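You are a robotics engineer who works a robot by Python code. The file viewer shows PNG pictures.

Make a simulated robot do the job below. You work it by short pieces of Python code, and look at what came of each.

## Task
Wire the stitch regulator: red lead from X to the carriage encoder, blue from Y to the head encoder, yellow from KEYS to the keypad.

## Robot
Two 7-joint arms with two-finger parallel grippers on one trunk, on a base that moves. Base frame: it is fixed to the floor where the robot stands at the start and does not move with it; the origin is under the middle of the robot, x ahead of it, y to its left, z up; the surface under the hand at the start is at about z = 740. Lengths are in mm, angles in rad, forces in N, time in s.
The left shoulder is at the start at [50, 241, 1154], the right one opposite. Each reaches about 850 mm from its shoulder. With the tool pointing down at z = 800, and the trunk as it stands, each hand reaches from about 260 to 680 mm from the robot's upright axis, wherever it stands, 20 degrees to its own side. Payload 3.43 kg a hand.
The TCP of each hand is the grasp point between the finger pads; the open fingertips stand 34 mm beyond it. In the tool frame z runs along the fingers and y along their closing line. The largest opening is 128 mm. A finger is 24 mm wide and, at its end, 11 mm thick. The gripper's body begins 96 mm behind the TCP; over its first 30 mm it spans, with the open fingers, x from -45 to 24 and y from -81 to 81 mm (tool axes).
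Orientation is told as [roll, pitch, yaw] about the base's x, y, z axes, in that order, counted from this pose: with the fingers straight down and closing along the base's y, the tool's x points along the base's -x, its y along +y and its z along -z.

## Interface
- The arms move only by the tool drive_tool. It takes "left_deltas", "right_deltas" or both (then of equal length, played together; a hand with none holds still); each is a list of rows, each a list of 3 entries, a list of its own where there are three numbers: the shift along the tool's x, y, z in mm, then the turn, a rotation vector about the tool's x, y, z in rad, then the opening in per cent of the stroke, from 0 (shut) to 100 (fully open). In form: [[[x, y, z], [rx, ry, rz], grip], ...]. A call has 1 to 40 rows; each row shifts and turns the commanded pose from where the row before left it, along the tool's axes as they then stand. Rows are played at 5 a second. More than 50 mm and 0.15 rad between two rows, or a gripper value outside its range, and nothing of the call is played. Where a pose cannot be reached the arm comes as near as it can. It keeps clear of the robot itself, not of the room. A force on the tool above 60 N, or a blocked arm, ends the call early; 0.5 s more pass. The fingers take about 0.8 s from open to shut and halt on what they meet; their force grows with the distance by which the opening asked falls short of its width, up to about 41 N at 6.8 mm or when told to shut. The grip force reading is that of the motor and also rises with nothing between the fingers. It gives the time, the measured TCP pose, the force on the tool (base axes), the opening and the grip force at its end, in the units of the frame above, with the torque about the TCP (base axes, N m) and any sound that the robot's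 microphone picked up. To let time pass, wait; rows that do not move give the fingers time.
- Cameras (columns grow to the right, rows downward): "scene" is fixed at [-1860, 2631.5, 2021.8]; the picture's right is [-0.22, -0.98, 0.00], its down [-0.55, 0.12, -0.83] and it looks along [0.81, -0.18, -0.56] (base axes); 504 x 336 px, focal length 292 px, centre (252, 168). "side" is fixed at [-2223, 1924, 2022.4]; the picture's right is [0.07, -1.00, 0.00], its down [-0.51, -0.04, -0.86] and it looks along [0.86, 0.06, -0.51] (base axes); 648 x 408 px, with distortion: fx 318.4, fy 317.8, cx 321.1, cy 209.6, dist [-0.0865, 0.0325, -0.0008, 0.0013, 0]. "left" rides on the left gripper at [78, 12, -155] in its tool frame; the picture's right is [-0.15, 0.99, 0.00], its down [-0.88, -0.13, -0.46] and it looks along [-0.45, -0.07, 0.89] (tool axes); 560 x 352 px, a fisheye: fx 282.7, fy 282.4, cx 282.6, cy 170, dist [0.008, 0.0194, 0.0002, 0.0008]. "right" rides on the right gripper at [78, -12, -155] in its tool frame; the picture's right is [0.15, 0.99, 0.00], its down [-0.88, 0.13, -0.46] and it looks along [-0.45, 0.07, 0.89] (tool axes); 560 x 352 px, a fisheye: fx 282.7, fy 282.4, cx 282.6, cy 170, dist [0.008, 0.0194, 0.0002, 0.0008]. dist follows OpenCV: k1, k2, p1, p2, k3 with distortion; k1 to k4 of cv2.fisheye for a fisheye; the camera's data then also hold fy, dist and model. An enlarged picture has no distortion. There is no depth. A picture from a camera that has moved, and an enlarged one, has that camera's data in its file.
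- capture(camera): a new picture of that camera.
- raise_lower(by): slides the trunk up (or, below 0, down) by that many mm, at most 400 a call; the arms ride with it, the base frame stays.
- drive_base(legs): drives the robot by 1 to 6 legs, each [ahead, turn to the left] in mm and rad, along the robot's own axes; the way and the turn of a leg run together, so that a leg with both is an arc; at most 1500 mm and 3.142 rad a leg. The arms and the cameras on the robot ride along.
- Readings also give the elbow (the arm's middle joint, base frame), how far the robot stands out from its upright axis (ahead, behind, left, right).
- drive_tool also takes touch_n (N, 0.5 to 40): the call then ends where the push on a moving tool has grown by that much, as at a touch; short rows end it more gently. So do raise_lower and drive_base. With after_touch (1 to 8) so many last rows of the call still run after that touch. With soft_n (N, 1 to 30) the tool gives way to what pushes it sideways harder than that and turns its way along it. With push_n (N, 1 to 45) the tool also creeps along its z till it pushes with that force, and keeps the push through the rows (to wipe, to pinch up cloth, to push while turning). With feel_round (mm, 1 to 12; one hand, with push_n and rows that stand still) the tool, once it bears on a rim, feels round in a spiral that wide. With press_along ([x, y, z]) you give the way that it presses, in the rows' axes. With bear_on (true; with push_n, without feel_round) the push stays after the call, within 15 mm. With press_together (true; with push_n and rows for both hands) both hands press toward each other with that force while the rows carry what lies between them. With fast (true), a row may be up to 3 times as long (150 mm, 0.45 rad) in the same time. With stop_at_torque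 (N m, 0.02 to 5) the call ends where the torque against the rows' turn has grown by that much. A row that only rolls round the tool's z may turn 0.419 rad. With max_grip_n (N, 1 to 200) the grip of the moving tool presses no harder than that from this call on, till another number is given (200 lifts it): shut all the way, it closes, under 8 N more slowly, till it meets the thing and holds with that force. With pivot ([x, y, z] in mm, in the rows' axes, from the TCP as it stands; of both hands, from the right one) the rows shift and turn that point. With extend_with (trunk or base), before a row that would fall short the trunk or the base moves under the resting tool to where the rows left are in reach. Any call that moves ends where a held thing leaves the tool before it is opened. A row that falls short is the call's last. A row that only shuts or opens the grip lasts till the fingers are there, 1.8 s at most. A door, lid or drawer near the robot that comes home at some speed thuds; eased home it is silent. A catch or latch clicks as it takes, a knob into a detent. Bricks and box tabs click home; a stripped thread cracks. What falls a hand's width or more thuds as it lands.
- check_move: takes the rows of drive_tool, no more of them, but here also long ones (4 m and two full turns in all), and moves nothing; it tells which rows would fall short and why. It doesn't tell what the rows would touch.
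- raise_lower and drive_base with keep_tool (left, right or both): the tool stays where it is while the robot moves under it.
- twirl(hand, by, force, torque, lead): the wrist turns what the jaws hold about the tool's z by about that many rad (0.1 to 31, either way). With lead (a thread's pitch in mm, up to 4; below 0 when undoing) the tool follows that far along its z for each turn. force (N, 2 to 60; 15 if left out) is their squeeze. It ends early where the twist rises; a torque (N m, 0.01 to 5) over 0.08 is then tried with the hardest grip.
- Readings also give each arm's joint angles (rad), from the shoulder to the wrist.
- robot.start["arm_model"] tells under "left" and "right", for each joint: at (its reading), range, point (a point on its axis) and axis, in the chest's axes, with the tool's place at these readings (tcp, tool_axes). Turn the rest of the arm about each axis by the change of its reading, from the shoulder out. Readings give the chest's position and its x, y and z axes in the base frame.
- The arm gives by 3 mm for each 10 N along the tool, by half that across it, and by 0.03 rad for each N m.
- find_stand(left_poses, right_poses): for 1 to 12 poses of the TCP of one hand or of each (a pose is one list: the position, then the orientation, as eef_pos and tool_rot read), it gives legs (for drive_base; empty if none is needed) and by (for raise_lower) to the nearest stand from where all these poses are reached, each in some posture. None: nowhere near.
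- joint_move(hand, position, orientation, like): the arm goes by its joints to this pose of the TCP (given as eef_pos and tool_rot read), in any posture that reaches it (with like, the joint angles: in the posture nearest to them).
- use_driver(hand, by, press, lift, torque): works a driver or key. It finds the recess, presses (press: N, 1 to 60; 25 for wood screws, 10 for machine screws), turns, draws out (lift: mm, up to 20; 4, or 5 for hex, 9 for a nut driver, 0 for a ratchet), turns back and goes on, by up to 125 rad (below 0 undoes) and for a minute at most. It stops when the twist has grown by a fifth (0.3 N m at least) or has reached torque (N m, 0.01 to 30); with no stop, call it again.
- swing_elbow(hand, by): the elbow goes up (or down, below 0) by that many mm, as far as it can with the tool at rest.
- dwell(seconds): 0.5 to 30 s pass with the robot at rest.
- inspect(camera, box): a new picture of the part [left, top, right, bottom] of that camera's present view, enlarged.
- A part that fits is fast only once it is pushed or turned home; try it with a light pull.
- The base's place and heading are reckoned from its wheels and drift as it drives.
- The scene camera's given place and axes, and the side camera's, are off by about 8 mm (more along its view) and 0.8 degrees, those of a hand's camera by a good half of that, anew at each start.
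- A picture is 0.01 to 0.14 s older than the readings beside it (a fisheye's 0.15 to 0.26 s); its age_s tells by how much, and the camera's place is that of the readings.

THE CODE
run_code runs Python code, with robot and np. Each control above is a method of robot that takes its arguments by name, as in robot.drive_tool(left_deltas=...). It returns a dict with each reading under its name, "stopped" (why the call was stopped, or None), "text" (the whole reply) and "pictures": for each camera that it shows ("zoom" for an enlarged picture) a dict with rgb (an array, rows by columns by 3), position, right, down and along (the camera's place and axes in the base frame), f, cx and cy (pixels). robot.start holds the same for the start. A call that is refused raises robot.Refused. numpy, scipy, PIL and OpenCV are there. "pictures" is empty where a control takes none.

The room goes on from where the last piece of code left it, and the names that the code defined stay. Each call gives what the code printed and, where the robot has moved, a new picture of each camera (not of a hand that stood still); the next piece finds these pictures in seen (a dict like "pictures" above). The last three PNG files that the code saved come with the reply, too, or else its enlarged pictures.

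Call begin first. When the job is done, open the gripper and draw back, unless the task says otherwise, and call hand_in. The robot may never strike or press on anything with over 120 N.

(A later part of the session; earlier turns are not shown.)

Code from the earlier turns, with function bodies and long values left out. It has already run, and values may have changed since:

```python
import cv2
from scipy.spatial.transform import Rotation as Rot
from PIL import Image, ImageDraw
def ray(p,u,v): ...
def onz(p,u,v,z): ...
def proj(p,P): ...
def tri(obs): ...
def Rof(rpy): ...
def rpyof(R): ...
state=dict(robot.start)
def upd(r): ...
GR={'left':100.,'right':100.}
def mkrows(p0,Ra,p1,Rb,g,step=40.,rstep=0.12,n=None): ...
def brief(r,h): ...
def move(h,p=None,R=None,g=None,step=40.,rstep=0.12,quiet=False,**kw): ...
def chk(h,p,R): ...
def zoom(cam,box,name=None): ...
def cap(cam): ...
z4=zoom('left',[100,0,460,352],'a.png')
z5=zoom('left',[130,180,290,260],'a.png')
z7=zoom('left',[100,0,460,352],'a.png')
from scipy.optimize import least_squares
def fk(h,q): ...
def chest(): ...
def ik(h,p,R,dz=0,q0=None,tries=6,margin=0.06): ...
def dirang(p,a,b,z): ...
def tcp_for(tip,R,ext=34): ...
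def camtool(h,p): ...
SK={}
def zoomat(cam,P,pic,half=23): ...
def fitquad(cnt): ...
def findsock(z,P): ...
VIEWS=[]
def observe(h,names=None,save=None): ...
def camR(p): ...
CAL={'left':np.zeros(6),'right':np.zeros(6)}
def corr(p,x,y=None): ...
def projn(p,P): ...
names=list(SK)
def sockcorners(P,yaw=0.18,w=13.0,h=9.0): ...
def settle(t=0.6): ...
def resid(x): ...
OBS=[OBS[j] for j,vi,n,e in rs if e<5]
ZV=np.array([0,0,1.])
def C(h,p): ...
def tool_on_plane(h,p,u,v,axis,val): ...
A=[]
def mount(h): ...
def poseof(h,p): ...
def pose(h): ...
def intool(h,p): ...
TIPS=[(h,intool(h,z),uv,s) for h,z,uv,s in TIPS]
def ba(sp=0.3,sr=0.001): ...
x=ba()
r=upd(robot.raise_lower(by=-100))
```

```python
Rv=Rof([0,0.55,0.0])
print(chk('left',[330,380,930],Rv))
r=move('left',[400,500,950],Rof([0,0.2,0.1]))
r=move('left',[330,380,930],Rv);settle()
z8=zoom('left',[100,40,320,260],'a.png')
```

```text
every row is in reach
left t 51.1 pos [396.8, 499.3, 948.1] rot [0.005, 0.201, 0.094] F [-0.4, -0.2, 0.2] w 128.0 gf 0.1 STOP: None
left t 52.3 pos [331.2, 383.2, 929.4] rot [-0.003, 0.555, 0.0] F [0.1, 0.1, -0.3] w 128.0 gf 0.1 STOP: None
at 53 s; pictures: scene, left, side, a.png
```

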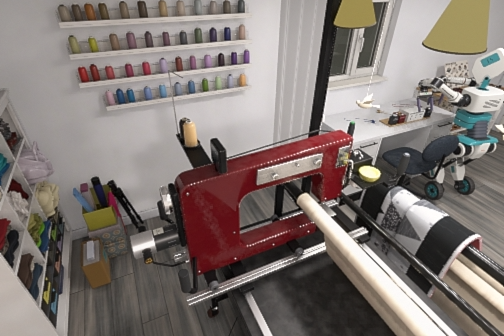

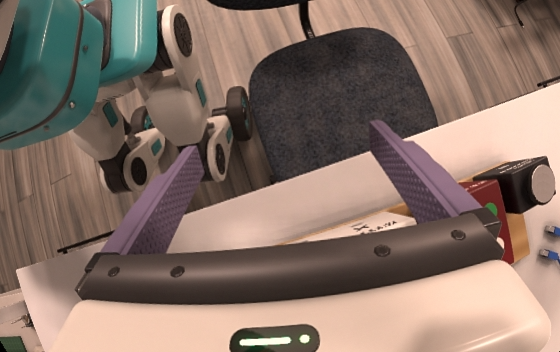

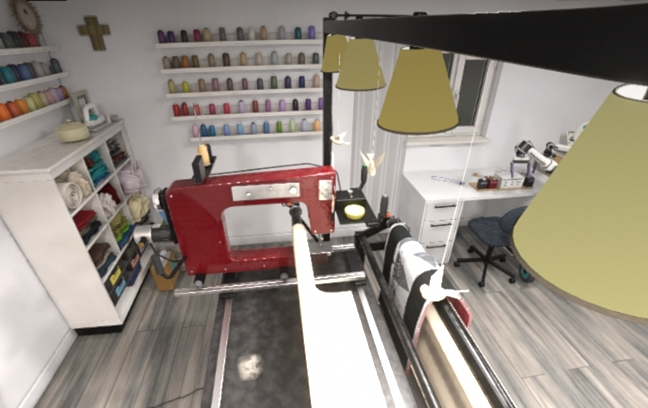

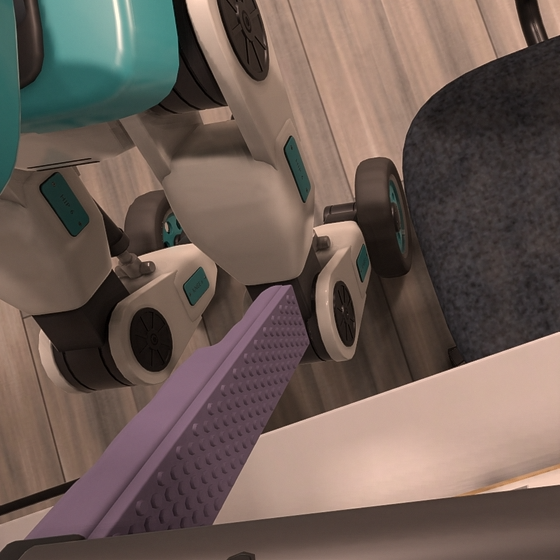

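```python
z8c=C('left',z8);z7c=C('left',z7);z4c=C('left',z4);z5c=C('left',z5)
for z in (330,370,400): print(z,'L knee front',onz(z8c,330,362,z),'hub',onz(z8c,345,313,z),'R knee front',onz(z8c,85,393,z),'hub',onz(z8c,152,340,z))
print('before',onz(z7c,225,257,420),onz(z7c,248,232,420),onz(z7c,110,272,420),onz(z7c,138,243,420))
# handle ends in the earlier picture
for z in (150,400,650): print(z,onz(z5c,376,230,z),onz(z5c,299,271,z))
print('cabinet corner on floor',onz(z5c,483,206,0))
zz=zoom('scene',[420,110,490,200],'a.png')
```

```text
330 L knee front [290.135 145.523 330.   ] hub [226.309 173.305 330.   ] R knee front [ 288.729 -205.068  330.   ] hub [ 227.435 -102.324  330.   ]
370 L knee front [293.12  158.246 370.   ] hub [232.586 184.596 370.   ] R knee front [ 291.786 -174.262  370.   ] hub [233.654 -76.817 370.   ]
400 L knee front [295.359 167.789 400.   ] hub [237.293 193.063 400.   ] R knee front [ 294.079 -151.156  400.   ] hub [238.318 -57.686 400.   ]
before [270.116 123.108 420.   ] [222.197 181.646 420.   ] [ 267.393 -145.298  420.   ] [210.904 -71.629 420.   ]
150 [372.989  48.922 150.   ] [407.377 -43.459 150.   ]
400 [352.467 114.037 400.   ] [377.868  45.799 400.   ]
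650 [331.946 179.151 650.   ] [348.359 135.057 650.   ]
cabinet corner on floor [372.33  151.424   0.   ]
at 53 s; pictures: a.png
```

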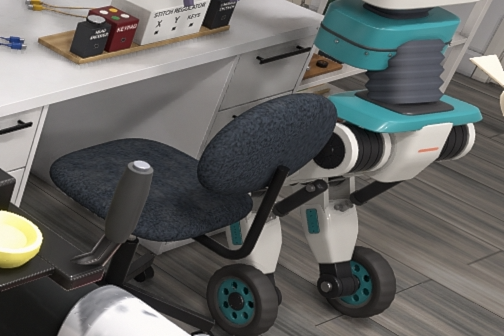

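```python
r=move('left',[420,560,960],Rof([0,-0.1,0.2]))
r=move('right',[650,20,880],Rof([0,0.2,-0.9]))
r=move('right',[700,20,860],Rof([0,0.5,-1.85]));settle()
pr=cap('right')
za=zoomat('right',np.array([717,60,757.]),C('right',pr),30);Image.fromarray(za['rgb']).save('a.png')
zb_=zoomat('right',np.array([756,50,757.]),C('right',pr),30);Image.fromarray(zb_['rgb']).save('b.png')
print(state['text'])
```

```text
left t 54.5 pos [421.4, 557.5, 957.8] rot [0.002, -0.093, 0.197] F [-0.3, 0.2, -0.4] w 128.0 gf 0.0 STOP: None
right t 56.6 pos [649.7, 21.1, 881.2] rot [-0.002, 0.204, -0.904] F [0.3, 0.0, 0.7] w 127.9 gf 0.1 STOP: None
right t 58.8 pos [699.3, 20.0, 859.4] rot [0.0, 0.499, -1.848] F [-0.1, -0.6, -0.3] w 127.9 gf 0.0 STOP: None
clock: 59.4
left_eef_pos: [421.0, 556.7, 958.1]
left_tool_rot: [0.001, -0.101, 0.199]
left_wrist_force: [-0.7, 0.1, -0.3]
left_mean force: [0.28, 0.15, -0.03]
left_moment: [0.0, 0.0, 0.06]
left_gripper_width: 128.0
left_grasp_force: 0.0
left_joint angles: [0.543, 2.002, -0.454, 1.745, 1.936, -1.531, 0.175]
left_elbow: [99.8, 526.5, 1169.1]
right_eef_pos: [699.2, 19.8, 859.4]
right_tool_rot: [0.002, 0.502, -1.848]
right_wrist_force: [-0.6, 0.3, -0.1]
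right_mean force: [-0.19, 0.25, 0.25]
right_moment: [0.0, 0.03, 0.02]
right_gripper_width: 127.9
right_grasp_force: 0.0
right_joint angles: [1.536, 0.246, -1.459, 1.079, -1.415, 1.199, -0.504]
right_elbow: [452.4, -299.7, 1048.0]
trunk travel left (down, up): [-226.0, 175.0]
robot x, y, heading: [95.3, 1.9, -0.001]
stands out: [683.0, 280.0, 639.0, 364.0]
chest position: [95.4, 1.2, 1055.4]
chest axes: [[1.0, -0.0002, 0.0], [0.0002, 1.0, 0.0], [0.0, 0.0, 1.0]]
stops so far: 1
at 59 s; pictures: scene, right, left, side, a.png, b.png
```

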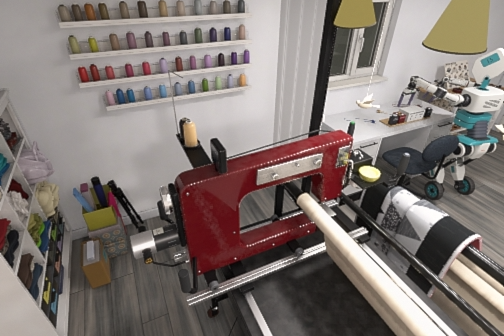

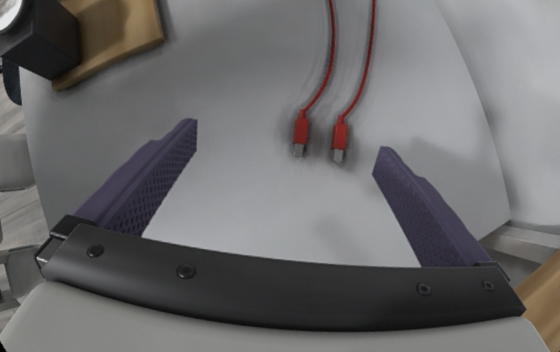

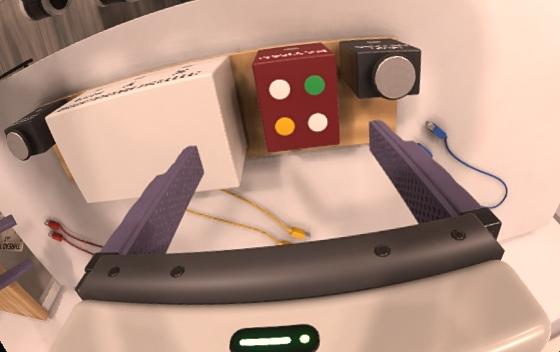

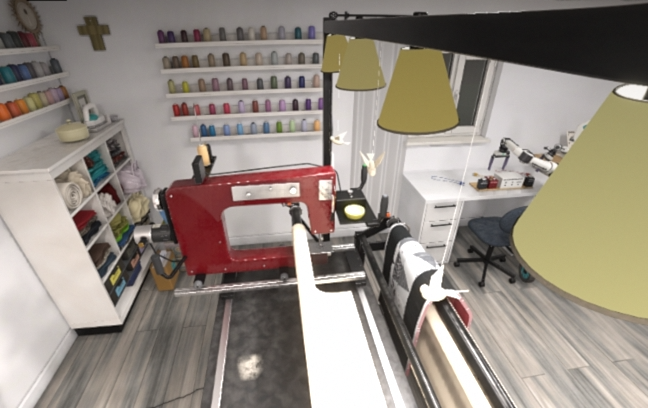

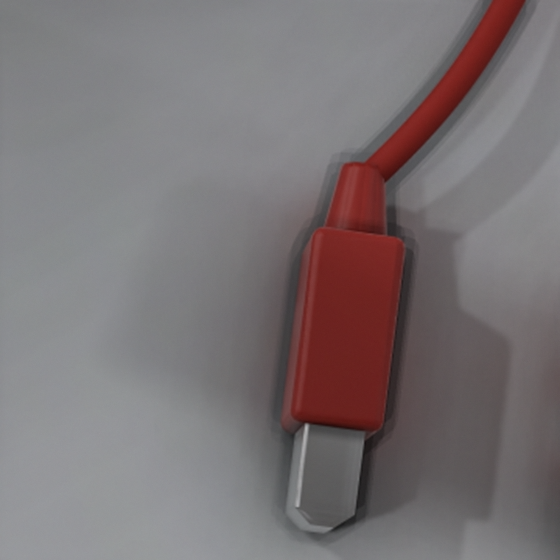

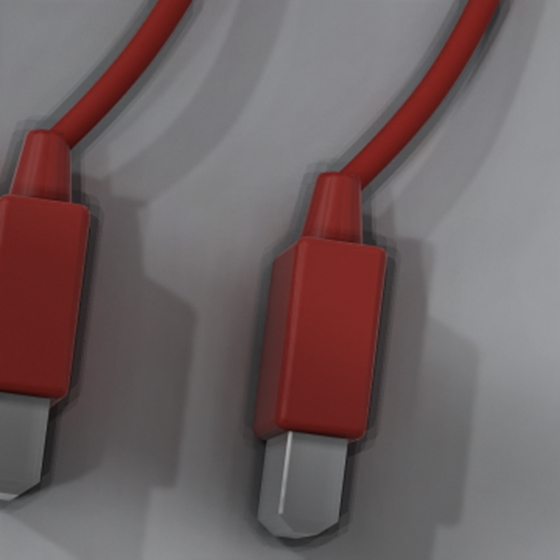

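```python
zac=C('right',za);zbc=C('right',zb_)
pts=[(313,227),(405,238),(385,433),(292,421),(308,424),(364,431),(356,512),(299,507)]
for zz in (757,765):
    Q=np.array([onz(zac,*p,zz) for p in pts]);print(zz,Q,[round(float(np.linalg.norm(Q[i]-Q[j])),1) for i,j in[(0,1),(1,2),(2,3),(4,5),(5,6)]])
r=move('right',[660,50,850],Rof([0,-0.2,-0.3]));settle()
pr=cap('right')
zc_=zoomat('right',np.array([712,55,757.]),C('right',pr),26);Image.fromarray(zc_['rgb']).save('a.png')
```

```text
757 [[722.174  66.845 757.   ]
 [733.827  63.879 757.   ]
 [727.525  39.247 757.   ]
 [715.818  42.424 757.   ]
 [717.809  41.759 757.   ]
 [724.862  39.875 757.   ]
 [722.3    29.689 757.   ]
 [715.096  31.353 757.   ]] [12.0, 25.4, 12.1, 7.3, 10.5]
765 [[720.947  65.274 765.   ]
 [732.25   62.398 765.   ]
 [726.137  38.506 765.   ]
 [714.782  41.587 765.   ]
 [716.713  40.943 765.   ]
 [723.554  39.115 765.   ]
 [721.069  29.235 765.   ]
 [714.082  30.85  765.   ]] [11.7, 24.7, 11.8, 7.1, 10.2]
right t 62.5 pos [660.4, 51.0, 849.5] rot [0.002, -0.201, -0.296] F [-0.1, 0.3, 0.1] w 127.9 gf 0.1 STOP: None
at 63 s; pictures: scene, right, side, a.png
```

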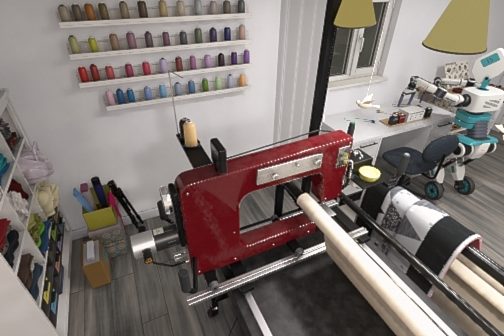

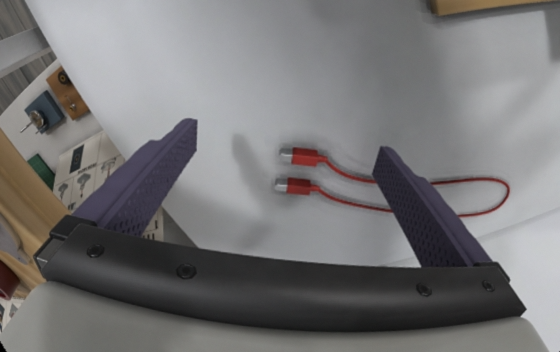

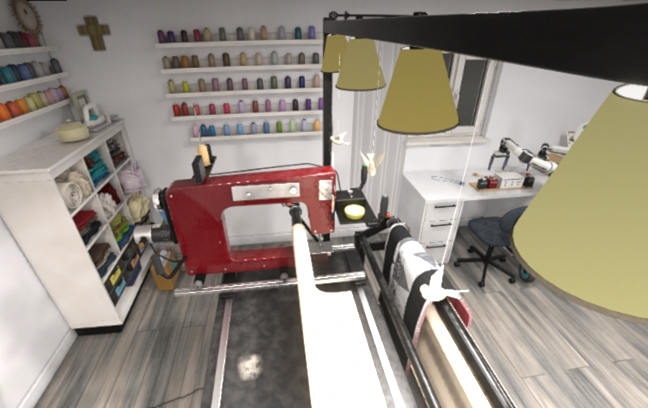

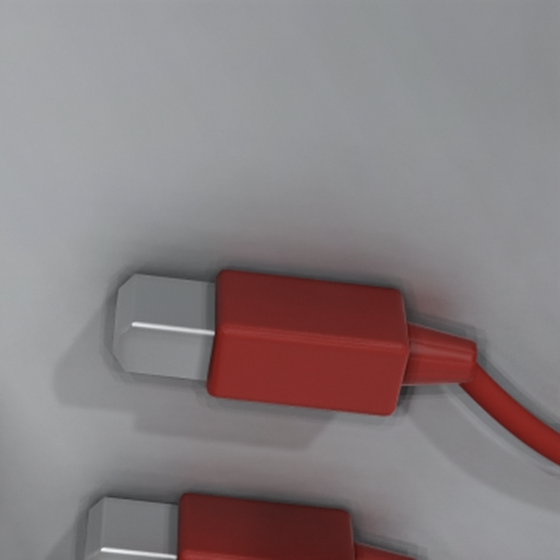

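```python
zcc=C('right',zc_)
for nm,a,b in [('rear near top',(313,227),(409,343)),('rear far top',(405,238),(396,416)),('front far top',(385,433),(206,397)),('front near top',(292,421),(217,329)),('nose near top',(299,507),(133,324)),('nose far top',(356,512),(128,372)),('front near bottom',(281,428),(218,270)),('rear near bottom',(301,245),(403,289)),('relief end',(361,163),(476,360))]:
    print(nm,*tri([(zac,*a),(zcc,*b)]))
def onplane(p,u,v,P0,n):
    o,d=ray(p,u,v);return o+d*((np.array(P0)-o)@n)/(d@n)
n1=np.array([np.cos(-1.82+np.pi/2),np.sin(-1.82+np.pi/2),0])
P0=tri([(zac,299,507),(zcc,133,324)])[0]
print(P0,onplane(zcc,133,274,P0,n1))
P0=tri([(zac,292,421),(zcc,217,329)])[0]
print(P0,onplane(zcc,218,270,P0,n1))
```

```text
rear near top [722.867  68.882 756.731] [2.03, 2.03]
rear far top [734.612  66.099 756.709] [2.22, 2.22]
front far top [728.332  41.306 756.533] [2.12, 2.12]
front near top [716.395  44.338 758.072] [2.13, 2.13]
nose near top [715.991  33.374 755.521] [2.04, 2.04]
nose far top [723.121  31.635 756.241] [2.02, 2.02]
front near bottom [716.463  44.763 744.434] [1.85, 1.85]
rear near bottom [722.766  69.036 744.436] [1.98, 1.98]
relief end [731.409  77.727 750.479] [2.04, 2.04]
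[715.991  33.374 755.521] [716.401  34.986 744.329]
[716.395  44.338 758.072] [716.947  46.508 744.858]
at 63 s; pictures: none, as the robot has not moved
```

```python
def fine(h,p,R,g=None,tol=0.4,n=3,**kw):
    for i in range(n):
        r=move(h,p,R,g,quiet=True,**kw)
        if r['stopped']: print('STOP',r['stopped']);break
        settle(0.5);P,Q=pose(h);e=np.linalg.norm(P-p);a=Rot.from_matrix(Q.T@R).magnitude()
        if e<tol and a<0.006: break
    P,Q=pose(h);print(h,'at',P,'err',P-p,'rpy',rpyof(Q),'F',state[h+'_wrist_force'],'w',state[h+'_gripper_width'])
    return r
def shift(h,d,n=None,step=2.,g=None,**kw):
    P,R=pose(h);d=np.array(d,float)
    if g is not None: GR[h]=g
    if n is None: n=max(1,int(np.ceil(np.linalg.norm(d)/step)))
    r=upd(robot.drive_tool(**{h+'_deltas':[[(R.T@d/n).tolist(),[0,0,0],float(GR[h])]]*n},**kw))
    return r
Rv=Rof([0,0,-1.2])
r=move('right',[560,0,830],Rv,g=20)
fine('right',np.array([560,0,788.]),Rv)
r=shift('right',[0,0,-18],step=0.8,touch_n=2.5);print(r['stopped']);settle()
P,R=pose('right');print(P,state['right_mean force'],'tip z',P[2]-34)
r=shift('right',[0,0,30],step=10);brief(r,'right')
```

```text
right t 65.2 pos [561.2, -0.0, 828.7] rot [-0.004, -0.004, -1.206] F [0.1, 0.2, 0.8] w 25.6 gf 0.0 STOP: None
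right at [560.794   1.177 788.029] err [0.794 1.177 0.029] rpy [ 0.     0.002 -1.204] F [0.0, -0.8, 0.0] w 25.6
stopped in row 21 (right hand): the force on the tool changed by as much as was asked; the commanded pose now lies on the row's line, as far along as the tool got
[560.504   0.036 773.37 ] [-0.07, -0.32, 0.34] tip z 739.3696017213811
right t 74.9 pos [560.3, 0.9, 803.8] rot [-0.001, 0.001, -1.204] F [-0.2, -0.7, -0.8] w 25.8 gf 0.1 STOP: None
at 75 s; pictures: scene, right, side
```

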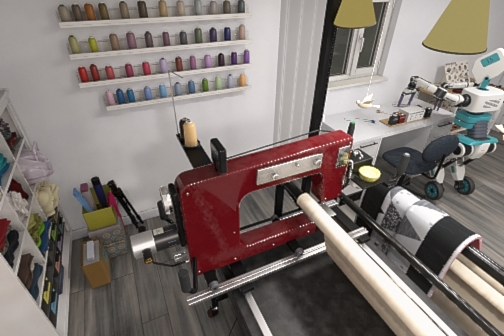

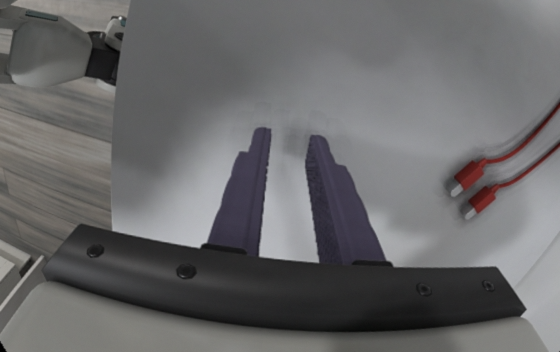

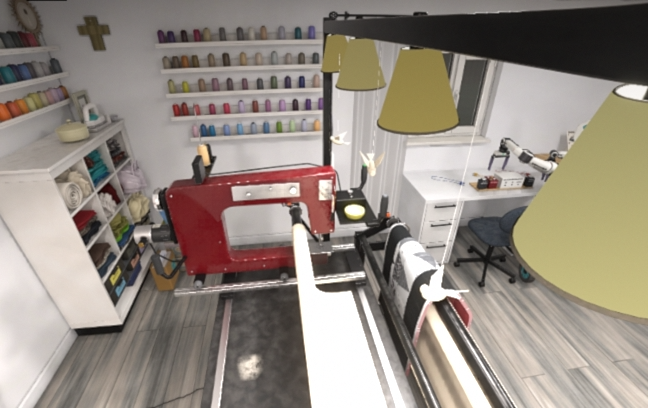

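```python
from scipy.optimize import minimize
from scipy import ndimage as ndi
ZT=740.0
DIM=dict(L=12.6,W=8.0,T=6.0,r=1.2)
def sph(n=40):
    i=np.arange(n)+0.5;ph=np.arccos(1-2*i/n);th=np.pi*(1+5**0.5)*i
    return np.r_[np.c_[np.cos(th)*np.sin(ph),np.sin(th)*np.sin(ph),np.cos(ph)],np.eye(3),-np.eye(3)]
def parts():
    # plug frame: x to the nose, y wide, z thin
    r=DIM['r'];cs=np.array([[a*(DIM['L']-r),b*(DIM['W']-r),c*(DIM['T']-r)] for a in(-1,1) for b in(-1,1) for c in(-1,1)])
    body=(cs[:,None]+r*sph()[None]).reshape(-1,3)
    th=np.linspace(0,2*np.pi,16,endpoint=False)
    rel=np.r_[np.c_[np.full(16,-DIM['L']),3.8*np.cos(th),3.8*np.sin(th)],np.c_[np.full(16,-DIM['L']-9),2.5*np.cos(th),2.5*np.sin(th)]]
    nose=np.array([[a,b*w,c*t] for a,w,t in[(DIM['L'],5.8,3.8),(DIM['L']+10.5,5.8,3.8),(DIM['L']+12.7,3.9,1.9)] for b in(-1,1) for c in(-1,1)])
    return body,rel,nose
def plugR(yaw,roll,pitch=0): return Rot.from_euler('xyz',[roll,pitch,yaw]).as_matrix()
def hullmask(uv,shape):
    m=np.zeros(shape,np.uint8);h=cv2.convexHull((uv*16).round().astype(np.int32));cv2.fillConvexPoly(m,h,255,cv2.LINE_AA,4);return m.astype(np.float32)/255
def colmask(rgb,col):
    f=cv2.GaussianBlur(rgb,(0,0),1.0);hsv=cv2.cvtColor(f,cv2.COLOR_RGB2HSV).astype(int);H,S_,V=hsv[...,0],hsv[...,1],hsv[...,2]
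    if col=='red': m=((H<8)|(H>170))&(S_>125)&(V>35)
    if col=='blue': m=(H>100)&(H<122)&(S_>95)&(V>40)
    if col=='yellow': m=(H>=12)&(H<32)&(S_>150)&(V>70)
    return m.astype(np.float32)
def render(z,P,R):
    b,rl,no=parts();sh=z['rgb'].shape[:2]
    mb=hullmask(projn(z,P+b@R.T),sh);mr=hullmask(projn(z,P+rl@R.T),sh);mn=hullmask(projn(z,P+no@R.T),sh)
    front=(R.T@(z['position']-P))[0]>DIM['L']
    m=np.maximum(mb,mr)
    if front: m=m*(1-mn)
    return m,mb,mn
def overlay(z,P,R,name=None,mask=None):
    im=z['rgb'].copy();b,rl,no=parts()
    for pts,c in((b,(0,255,0)),(rl,(0,255,255)),(no,(255,0,255))):
        h=cv2.convexHull((projn(z,P+pts@R.T)*16).round().astype(np.int32));cv2.polylines(im,[h],True,c,1,cv2.LINE_AA,4)
    if name: Image.fromarray(im).save(name)
    return im
def fitplug(z,col,xy,yaw,flat,name=None,snap=True):
    M=colmask(z['rgb'],col);zc=ZT+(DIM['T'] if flat else DIM['W']);roll=0 if flat else np.pi/2
    xy=np.array(xy[:2],float)
    if snap:
        pxmm=z['f']/((np.r_[xy,zc]-z['position'])@z['along']);k=int(8*pxmm)|1
        O=cv2.morphologyEx(M,cv2.MORPH_OPEN,cv2.getStructuringElement(cv2.MORPH_ELLIPSE,(k,k)))
        n,lab,st,ce=cv2.connectedComponentsWithStats(O.astype(np.uint8));c0=projn(z,np.r_[xy,zc])[0]
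        if n>1:
            i=1+np.argmin(np.linalg.norm(ce[1:]-c0,axis=1));xy=onz(z,*ce[i],zc)[:2]
    def cost(v):
        m=render(z,np.r_[v[:2],zc],plugR(v[2]/20,roll))[0]
        return float((m*(1-2*M)).sum())
    v=np.r_[xy,yaw*20]
    for s in(2.,0.6):
        o=minimize(cost,v,method='Nelder-Mead',options=dict(initial_simplex=np.r_[[v],v+np.eye(3)*s],xatol=0.02,fatol=2));v=o.x
    P=np.r_[v[:2],zc];R=plugR(v[2]/20,roll);m=render(z,P,R)[0]
    overlay(z,P,R,name)
    print('plug',P,'yaw %.3f'%(v[2]/20),'flat' if flat else 'upright','fill %.3f'%((m*M).sum()/m.sum()),'score %.0f'%-o.fun)
    return P,v[2]/20
for z,nm in((zac,'a.png'),(zcc,'b.png')):
    fitplug(z,'red',[724,54],-1.82,True)
    fitplug(z,'red',[724,54],-1.82,False,nm)
fitplug(zbc,'red',[765,45],-1.82,False,'c.png')
```

```text
plug [724.577  54.696 746.   ] yaw -1.909 flat fill 0.755 score 13903
plug [725.137  53.666 748.   ] yaw -1.849 upright fill 0.911 score 18671
plug [730.145  56.716 746.   ] yaw -1.794 flat fill 0.916 score 23842
plug [728.192  56.988 748.   ] yaw -1.831 upright fill 0.953 score 25104
plug [763.395  43.056 748.   ] yaw -1.856 upright fill 0.845 score 17107
at 75 s; pictures: a.png, b.png, c.png
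```

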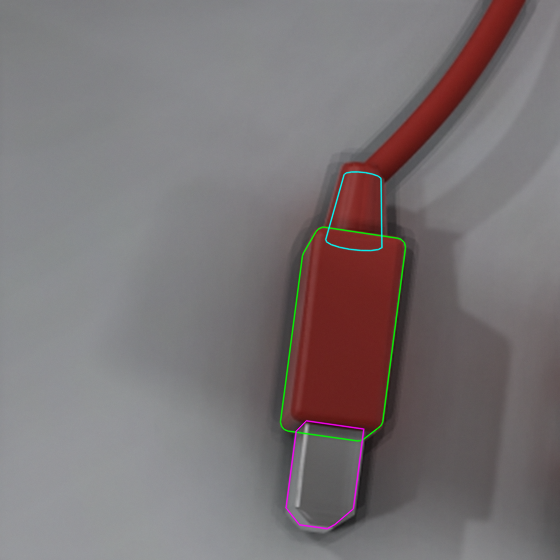

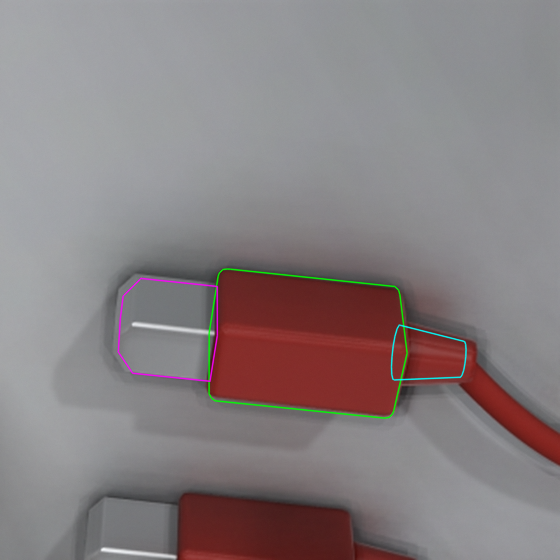

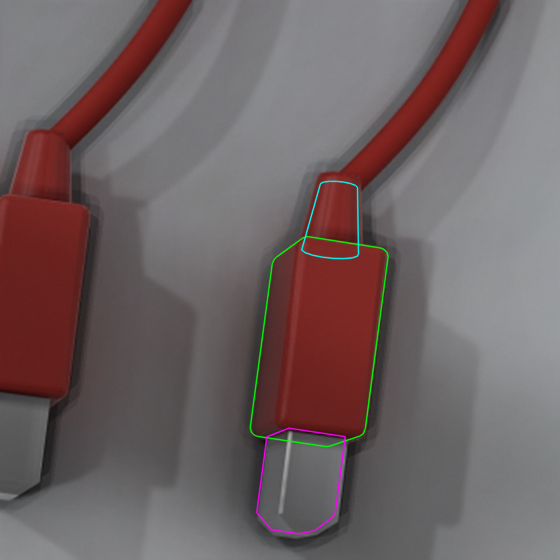

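```python
DIM['L']=12.5
def parts():
    r=DIM['r'];cs=np.array([[a*(DIM['L']-r),b*(DIM['W']-r),c*(DIM['T']-r)] for a in(-1,1) for b in(-1,1) for c in(-1,1)])
    body=(cs[:,None]+r*sph()[None]).reshape(-1,3)
    th=np.linspace(0,2*np.pi,16,endpoint=False)
    rel=np.r_[np.c_[np.full(16,-DIM['L']),3.8*np.cos(th),3.8*np.sin(th)],np.c_[np.full(16,-DIM['L']-10),2.6*np.cos(th),2.6*np.sin(th)]]
    nose=np.array([[a,b*w,c*t] for a,w,t in[(DIM['L'],6,4),(DIM['L']+11,6,4),(DIM['L']+13,4,2)] for b in(-1,1) for c in(-1,1)])
    return body,rel,nose
def colmask(rgb,col):
    f=cv2.GaussianBlur(rgb,(0,0),1.0);hsv=cv2.cvtColor(f,cv2.COLOR_RGB2HSV).astype(int);H,S_,V=hsv[...,0],hsv[...,1],hsv[...,2]
    if col=='red': m=((H<8)|(H>170))&(S_>THR['red'])&(V>30)
    if col=='blue': m=(H>100)&(H<122)&(S_>THR['blue'])&(V>40)
    if col=='yellow': m=(H>=12)&(H<32)&(S_>THR['yellow'])&(V>70)
    return m.astype(np.float32)
THR=dict(red=85,blue=80,yellow=150)
def look(h,col,xy,yaw,flat,name=None,half=32):
    pic=cap(h);z=zoomat(h,np.r_[xy[:2],747.],C(h,pic),half)
    if z is None: print('out of view');return None
    P,y=fitplug(C(h,z),col,xy,yaw,flat,name)
    return P,y,z
POBS=[]
def addp(h,nm,z,P):
    vi=len(VIEWS);VIEWS.append((h,None));POBS.append((vi,nm,{k:v for k,v in z.items() if k!='rgb'},projn(C(h,z),P)[0],P[2]))
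for z in (za,zc_):
    P,y=fitplug(C('right',z),'red',[725,54],-1.84,False);addp('right','r1',z,P)
for p,e in [([640,20,850],[0,-0.25,0.4]),([680,40,850],[0,-0.1,-0.7]),([690,10,850],[0.3,0.3,-1.5]),([680,0,850],[0,0.6,-2.6]),([660,30,830],[0,-0.6,0.2])]:
    t=chk('right',p,Rof(e))
    if 'every row is in reach' not in t: print(t);continue
    r=move('right',p,Rof(e),g=100);settle()
    o=look('right','red',[726,55],-1.84,False,'v%d.png'%len(POBS))
    if o: addp('right','r1',o[2],o[0])
```

```text
plug [725.311  53.785 748.   ] yaw -1.840 upright fill 0.986 score 22311
plug [728.206  56.948 748.   ] yaw -1.824 upright fill 0.968 score 26153
right t 78.1 pos [641.2, 20.5, 852.5] rot [-0.002, -0.251, 0.405] F [0.4, 0.1, 0.7] w 127.9 gf 0.0 STOP: None
plug [726.725  57.078 748.   ] yaw -1.828 upright fill 0.961 score 19956
right t 81.1 pos [679.6, 41.2, 849.5] rot [-0.007, -0.096, -0.698] F [-0.8, 1.1, -0.4] w 127.9 gf 0.1 STOP: None
plug [727.575  53.557 748.   ] yaw -1.834 upright fill 0.973 score 30028
right t 84.0 pos [690.1, 11.7, 848.8] rot [0.293, 0.301, -1.501] F [0.1, 0.3, -0.1] w 127.9 gf 0.0 STOP: None
plug [724.655  53.531 748.   ] yaw -1.836 upright fill 0.975 score 28704
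right t 86.7 pos [680.4, 1.6, 852.3] rot [-0.003, 0.603, -2.609] F [-0.4, -0.5, 0.6] w 127.9 gf 0.0 STOP: None
plug [724.308  54.691 748.   ] yaw -1.838 upright fill 0.981 score 24228
right t 92.5 pos [661.4, 30.9, 830.1] rot [-0.001, -0.601, 0.203] F [0.3, -0.5, -0.4] w 127.9 gf 0.0 STOP: None
plug [727.904  55.551 748.   ] yaw -1.837 upright fill 0.950 score 26770
at 93 s; pictures: scene, right, side, v4.png, v5.png, v6.png
```

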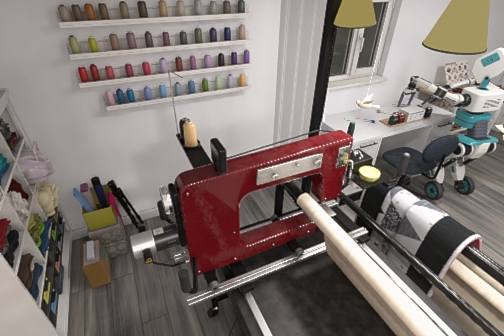

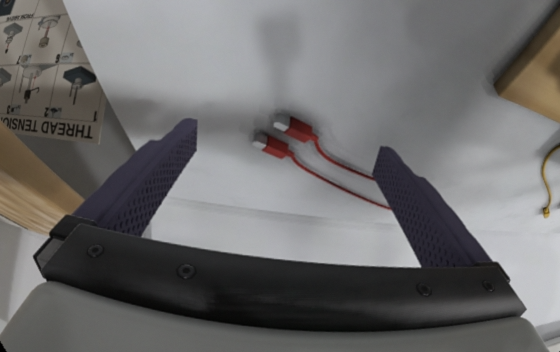

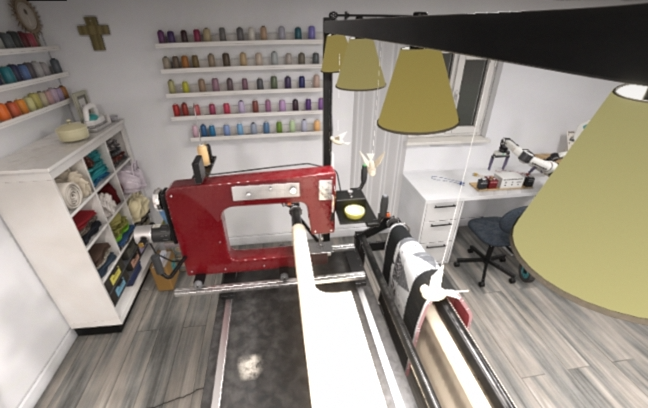

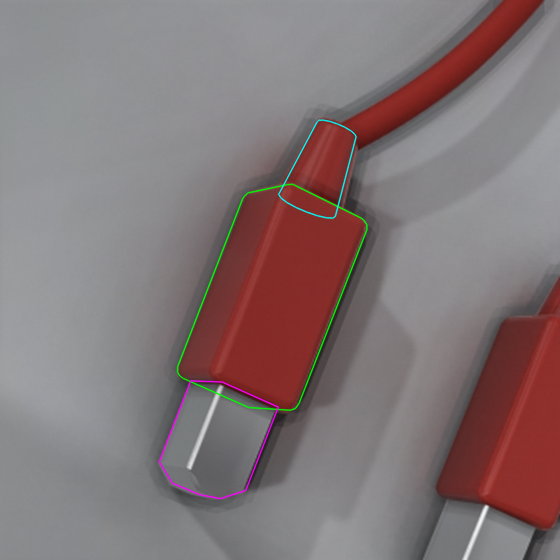

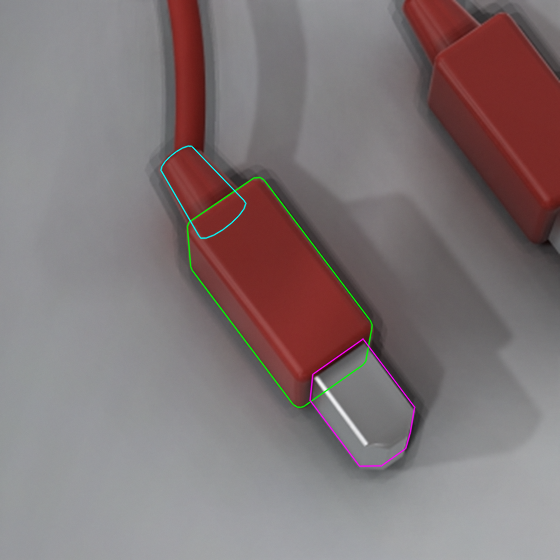

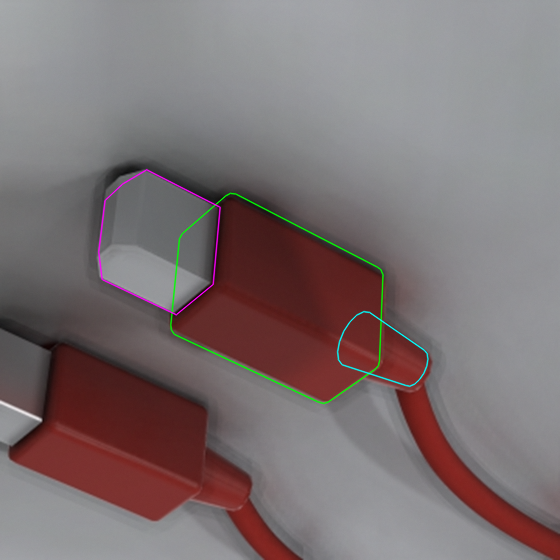

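```python
def ba2(sp=0.6,sr=0.002,verbose=True):
    nv=len(VIEWS);pn=sorted(set(o[1] for o in POBS))
    p0=[np.mean([onz(C(VIEWS[o[0]][0],o[2]),*o[3],o[4])[:2] for o in POBS if o[1]==n],0) for n in pn]
    i0=33+6*nv
    x0=np.r_[CAL['left'],CAL['right'],np.concatenate([SK[n] for n in names]),0.18,13.,9,np.zeros(6*nv),np.concatenate(p0),0,12,64,33.4]
    def f(x):
        res=[]
        for vi,n,z,q in OBS:
            h=VIEWS[vi][0];c=x[0:6] if h=='left' else x[6:12]
            k=names.index(n);P=x[12+3*k:15+3*k]
            res.append((projn(corr(z,c,x[33+6*vi:39+6*vi]),sockcorners(P,*x[30:33]))-q).ravel()/1.0)
        for vi,n,z,q,zz in POBS:
            h=VIEWS[vi][0];c=x[0:6] if h=='left' else x[6:12];k=pn.index(n)
            res.append((projn(corr(z,c,x[33+6*vi:39+6*vi]),np.r_[x[i0+2*k:i0+2*k+2],zz])[0]-q)/2)
        for h,z,uv,s in TIPS:
            c=x[0:6] if h=='left' else x[6:12]
            res.append((projn(corr(z,c),[x[-4]+s[0]*x[-3],s[1]*x[-2],x[-1]])[0]-uv)/2)
        res.append(x[33:i0]/np.tile([sp]*3+[sr]*3,nv))
        res.append(x[:12]/np.tile([4]*3+[0.006]*3,2))
        res.append((x[-4:]-[0,12,64,33.6])/[1.5,0.5,0.5,0.5])
        sz=x[12:30].reshape(6,3)[:,2];res.append((sz-sz.mean())/0.1)
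        return np.concatenate(res)
    o=least_squares(f,x0,x_scale='jac',loss='soft_l1',f_scale=2)
    x=o.x;cov=np.linalg.inv(o.jac.T@o.jac);sd=np.sqrt(np.diag(cov))
    print('rms px',np.sqrt(np.mean(o.fun[:8*len(OBS)]**2)),'tips',x[-4:],sd[-4:],'plugs',x[i0:-4])
    print('L',x[:3],x[3:6]*1000,'sd',sd[:3],sd[3:6]*1000);print('R',x[6:9],x[9:12]*1000,'sd',sd[6:9],sd[9:12]*1000)
    for k,n in enumerate(names): print(n,x[12+3*k:15+3*k],sd[12+3*k:15+3*k])
    print('yaw,w,h',x[30:33])
    if verbose: print(x[33:i0].reshape(-1,6)*[1,1,1,1000,1000,1000])
    return x
x=ba2()
```

```text
rms px 0.7259523256480184 tips [ 0.339 11.711 64.165 33.541] [0.459 0.099 0.313 0.479] plugs [725.489  55.43 ]
L [-1.935  0.644 -2.101] [1.142 4.418 3.068] sd [0.321 0.563 0.903] [1.772 1.342 1.078]
R [-3.771 -0.289 10.713] [ 3.384 -2.215 -0.582] sd [0.402 0.829 0.897] [2.859 1.733 1.308]
carr [439.013 197.465 788.575] [0.605 0.493 0.74 ]
KEYS [416.641 320.355 788.611] [0.555 0.347 0.726]
Y [405.033 384.282 788.602] [0.548 0.301 0.728]
X [393.378 448.249 788.625] [0.554 0.288 0.732]
keypad [371.867 566.434 788.609] [0.592 0.373 0.734]
head [354.847 660.117 788.582] [0.646 0.531 0.738]
yaw,w,h [ 0.179 13.083  9.027]
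[[ 0.    -0.    -0.     0.    -0.    -0.   ]
 [ 0.986 -0.14  -0.438 -0.223 -1.874 -0.924]
 [-0.02   0.159 -0.266 -1.32   0.346  0.621]
 [-0.197  0.527 -0.485 -1.246  0.602 -0.051]
 [ 0.065 -0.067  0.129  0.403 -0.141 -0.469]
 [-0.237 -0.628  0.498 -1.071 -0.602  0.609]
 [-0.064  0.383  0.673  0.779 -0.629 -0.427]
 [-0.261 -0.579 -0.096  0.473  1.432  0.424]
 [-0.107 -0.739 -0.007 -0.962  0.464 -0.548]
 [ 0.395  0.014  0.201  0.326 -1.41  -0.236]
 [-0.342  1.339 -0.151  0.292  0.247  2.453]
 [-0.039  0.033 -0.001  0.101  0.12   0.033]
 [-0.248 -0.878 -0.141 -2.014  0.901 -1.407]
 [ 0.233 -0.243  0.086 -0.516 -0.757 -0.712]
 [-0.194  0.542 -0.159  1.452  0.732  0.606]
 [ 0.415  0.183  0.162  0.546 -1.33   0.103]
 [-0.077 -0.108 -0.043 -0.343  0.26  -0.041]
 [-0.072  0.362  0.059  0.674 -0.003  0.848]]
at 93 s; pictures: none, as the robot has not moved
```

```python
CAL['left']=x[:6].copy();CAL['right']=x[6:12].copy()
for k,n in enumerate(names): SK[n]=x[12+3*k:15+3*k].copy()
YAW=x[30];NV=np.array([np.cos(YAW),np.sin(YAW),0]);TV=np.array([-np.sin(YAW),np.cos(YAW),0])
TZ=33.6
def gpose(xy,yaw,pitch,s=0.,c=1.5):
    R=Rof([0,pitch,yaw]);d=np.array([np.cos(yaw),np.sin(yaw),0])
    G=np.r_[xy[:2],ZT+c+12*abs(np.sin(pitch))]+s*d
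    return G-R[:,2]*TZ,R
def pc(mm): return mm/1.28
def reach(h,p,R):
    t=chk(h,p,R)
    if 'every row is in reach' not in t: print('REACH',t);return False
    return True
pr1,yr1=np.array([725.5,55.4,748]),-1.836
p,R=gpose(pr1,yr1,0.5,s=-2)
print(p,reach('right',p+[0,0,25],R))
r=move('right',[680,30,850],Rof([0,0,-0.8]))
r=move('right',p+[0,0,60],R,g=pc(30))
fine('right',p+[0,0,22],R)
o=look('right','red',pr1,yr1,False,'a.png',half=45)
print(reach('right',p,R))
```

```text
[721.802  41.785 776.74 ] True
right t 95.7 pos [679.4, 31.9, 848.7] rot [-0.005, 0.0, -0.796] F [0.9, -0.3, 0.5] w 127.9 gf 0.1 STOP: None
right t 98.1 pos [720.8, 43.1, 835.3] rot [-0.007, 0.507, -1.845] F [-0.4, -0.4, 0.2] w 29.5 gf 0.0 STOP: None
right at [720.219  42.365 797.42 ] err [-1.583  0.581 -1.32 ] rpy [-0.006  0.5   -1.844] F [-0.4, -0.3, -0.5] w 29.5
plug [726.019  57.008 748.   ] yaw -1.835 upright fill 0.983 score 24864
True
at 101 s; pictures: scene, right, side, a.png
```

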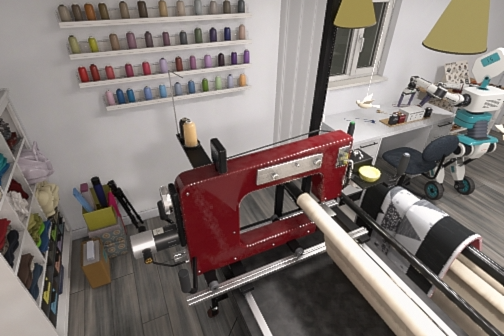

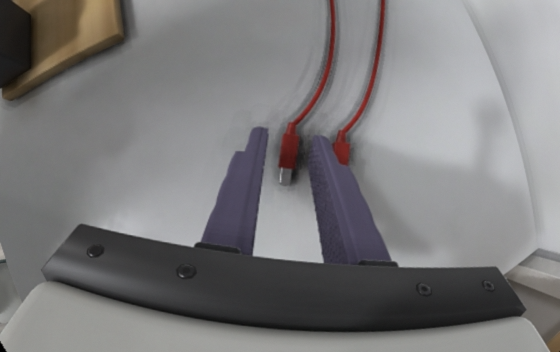

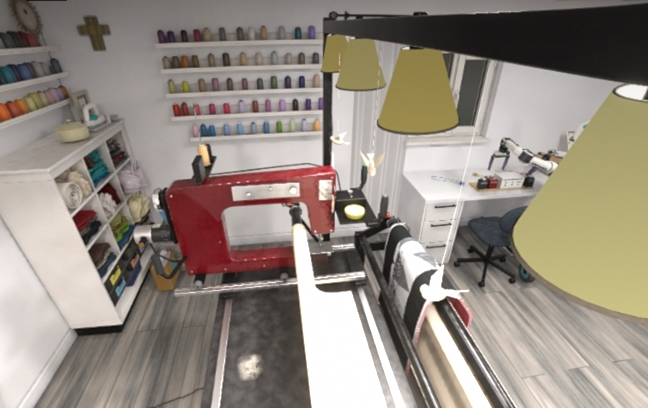

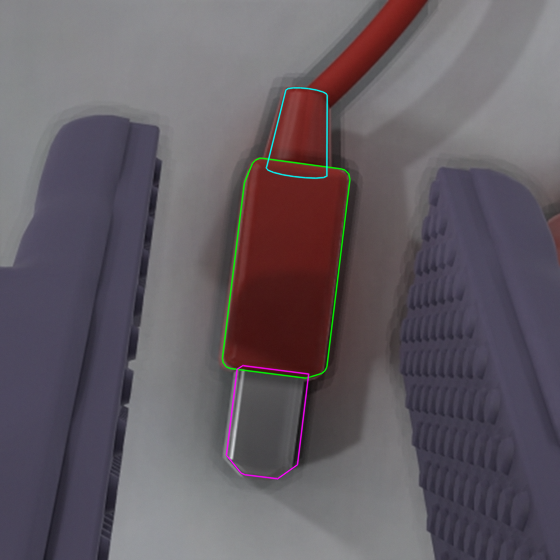

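```python
def hold(h,g,n=1,**kw):
    GR[h]=g
    r=upd(robot.drive_tool(**{h+'_deltas':[[[0,0,0],[0,0,0],float(g)]]*n},**kw));return r
p,R=gpose(o[0],o[1],0.5,s=-2)
r=move('right',p,R,step=4,touch_n=4)
r=hold('right',0,n=2,max_grip_n=20);brief(r,'right')
r=shift('right',[0,0,25],step=8);settle();brief(r,'right')
z=zoom('right',[240,110,340,210],'a.png')
```

```text
right t 102.8 pos [722.0, 44.5, 778.0] rot [0.006, 0.503, -1.829] F [-0.9, -0.5, -0.2] w 29.5 gf 0.1 STOP: None
right t 104.4 pos [722.0, 44.5, 777.9] rot [0.006, 0.503, -1.829] F [-0.1, -0.1, 0.7] w 11.5 gf 17.3 STOP: None
right t 105.6 pos [721.8, 43.7, 803.8] rot [0.005, 0.501, -1.826] F [0.6, 0.7, 0.7] w 11.5 gf 17.7 STOP: None
at 106 s; pictures: scene, right, side, a.png
```

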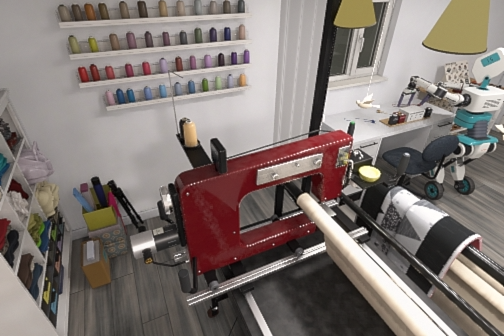

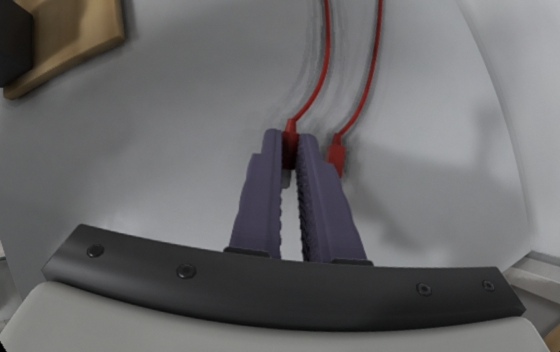

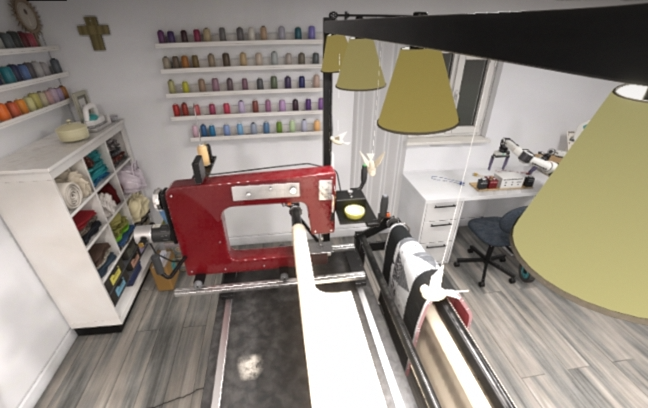

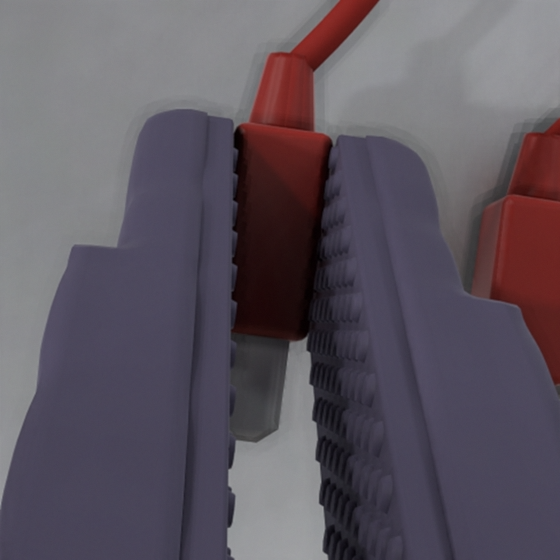

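```python
S1=np.array([565,40.]);y1=-1.3
p,R=gpose(S1,y1,0.5,s=-2)
print(reach('right',p+[0,0,20],R))
r=move('right',p+[0,0,20],R,step=20)
r=move('right',p+[0,0,-1],R,step=3,touch_n=3)
r=hold('right',pc(26),n=3)
r=shift('right',[0,0,50],step=15);settle()
o=look('right','red',S1,y1,False,'a.png',half=45)
```

```text
True
right t 108.3 pos [568.8, 26.9, 795.3] rot [-0.001, 0.494, -1.303] F [-0.5, -0.2, 0.2] w 11.5 gf 17.6 STOP: None
right t 110.0 pos [568.8, 28.7, 776.6] rot [0.005, 0.504, -1.301] F [0.0, -0.2, 0.7] w 11.5 gf 17.4 STOP: None
plug [564.209  41.168 748.   ] yaw -1.762 upright fill 0.991 score 18849
at 113 s; pictures: scene, right, side, a.png
```

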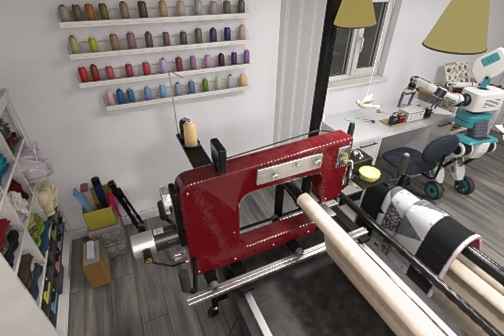

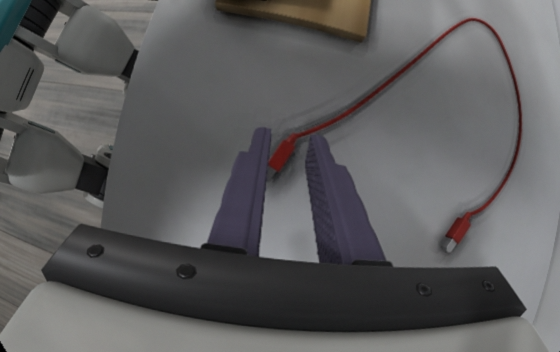

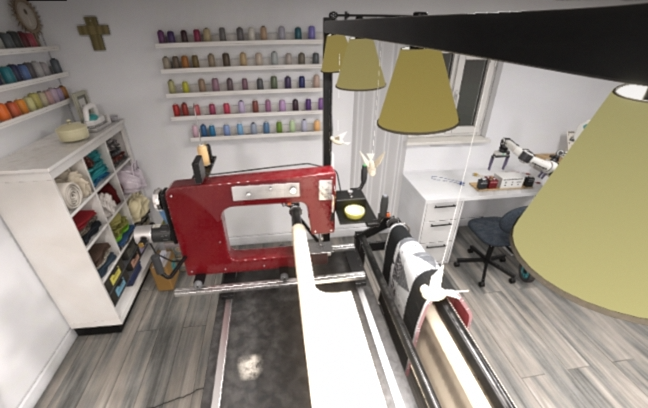

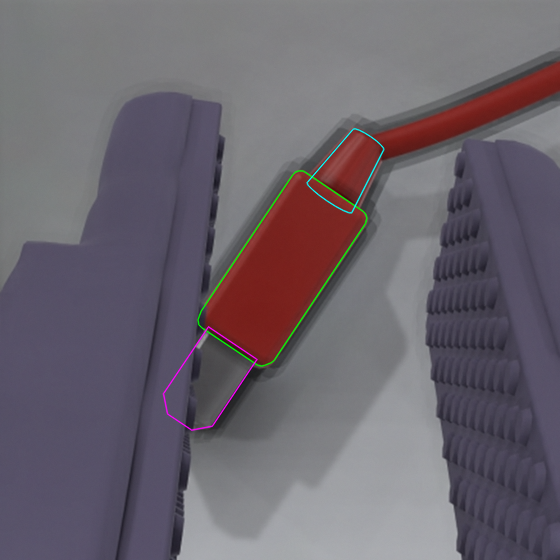

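```python
def hover(h,col,xy,yaw,flat,pitch,s,c,up=18,op=32,name='a.png'):
    p,R=gpose(xy,yaw,pitch,s,c)
    assert reach(h,p+[0,0,up],R)
    move(h,p+[0,0,up],R,g=pc(op),step=25,quiet=True);settle()
    o=look(h,col,xy,yaw,flat,name,half=45)
    return o
o=hover('right','red',o[0],o[1],False,0,0,10)
p,R=gpose(o[0],o[1],0,0,10)
r=move('right',p,R,step=4,touch_n=4)
r=hold('right',0,n=2,max_grip_n=20);brief(r,'right')
r=shift('right',[0,0,12],step=6);settle()
P,R=pose('right');G=P+R[:,2]*TZ
ax=np.array([np.cos(o[1]),np.sin(o[1]),0])
phi=np.radians(48)
R2=Rot.from_rotvec(ax*phi).as_matrix()@R
print('wrist dir',-R2[:,2]);G2=np.r_[G[:2],ZT+22]
print(reach('right',G2-R2[:,2]*TZ,R2))
```

```text
plug [563.048  41.455 748.   ] yaw -1.757 upright fill 0.967 score 25835
right t 116.4 pos [564.3, 41.6, 783.2] rot [0.0, -0.001, -1.755] F [-1.0, 0.1, -0.2] w 31.5 gf 0.1 STOP: None
right t 118.0 pos [564.3, 41.6, 783.2] rot [0.0, -0.001, -1.755] F [0.0, 0.7, -0.3] w 11.4 gf 18.4 STOP: None
wrist dir [-0.73   0.138  0.669]
True
at 119 s; pictures: scene, right, side, a.png
```

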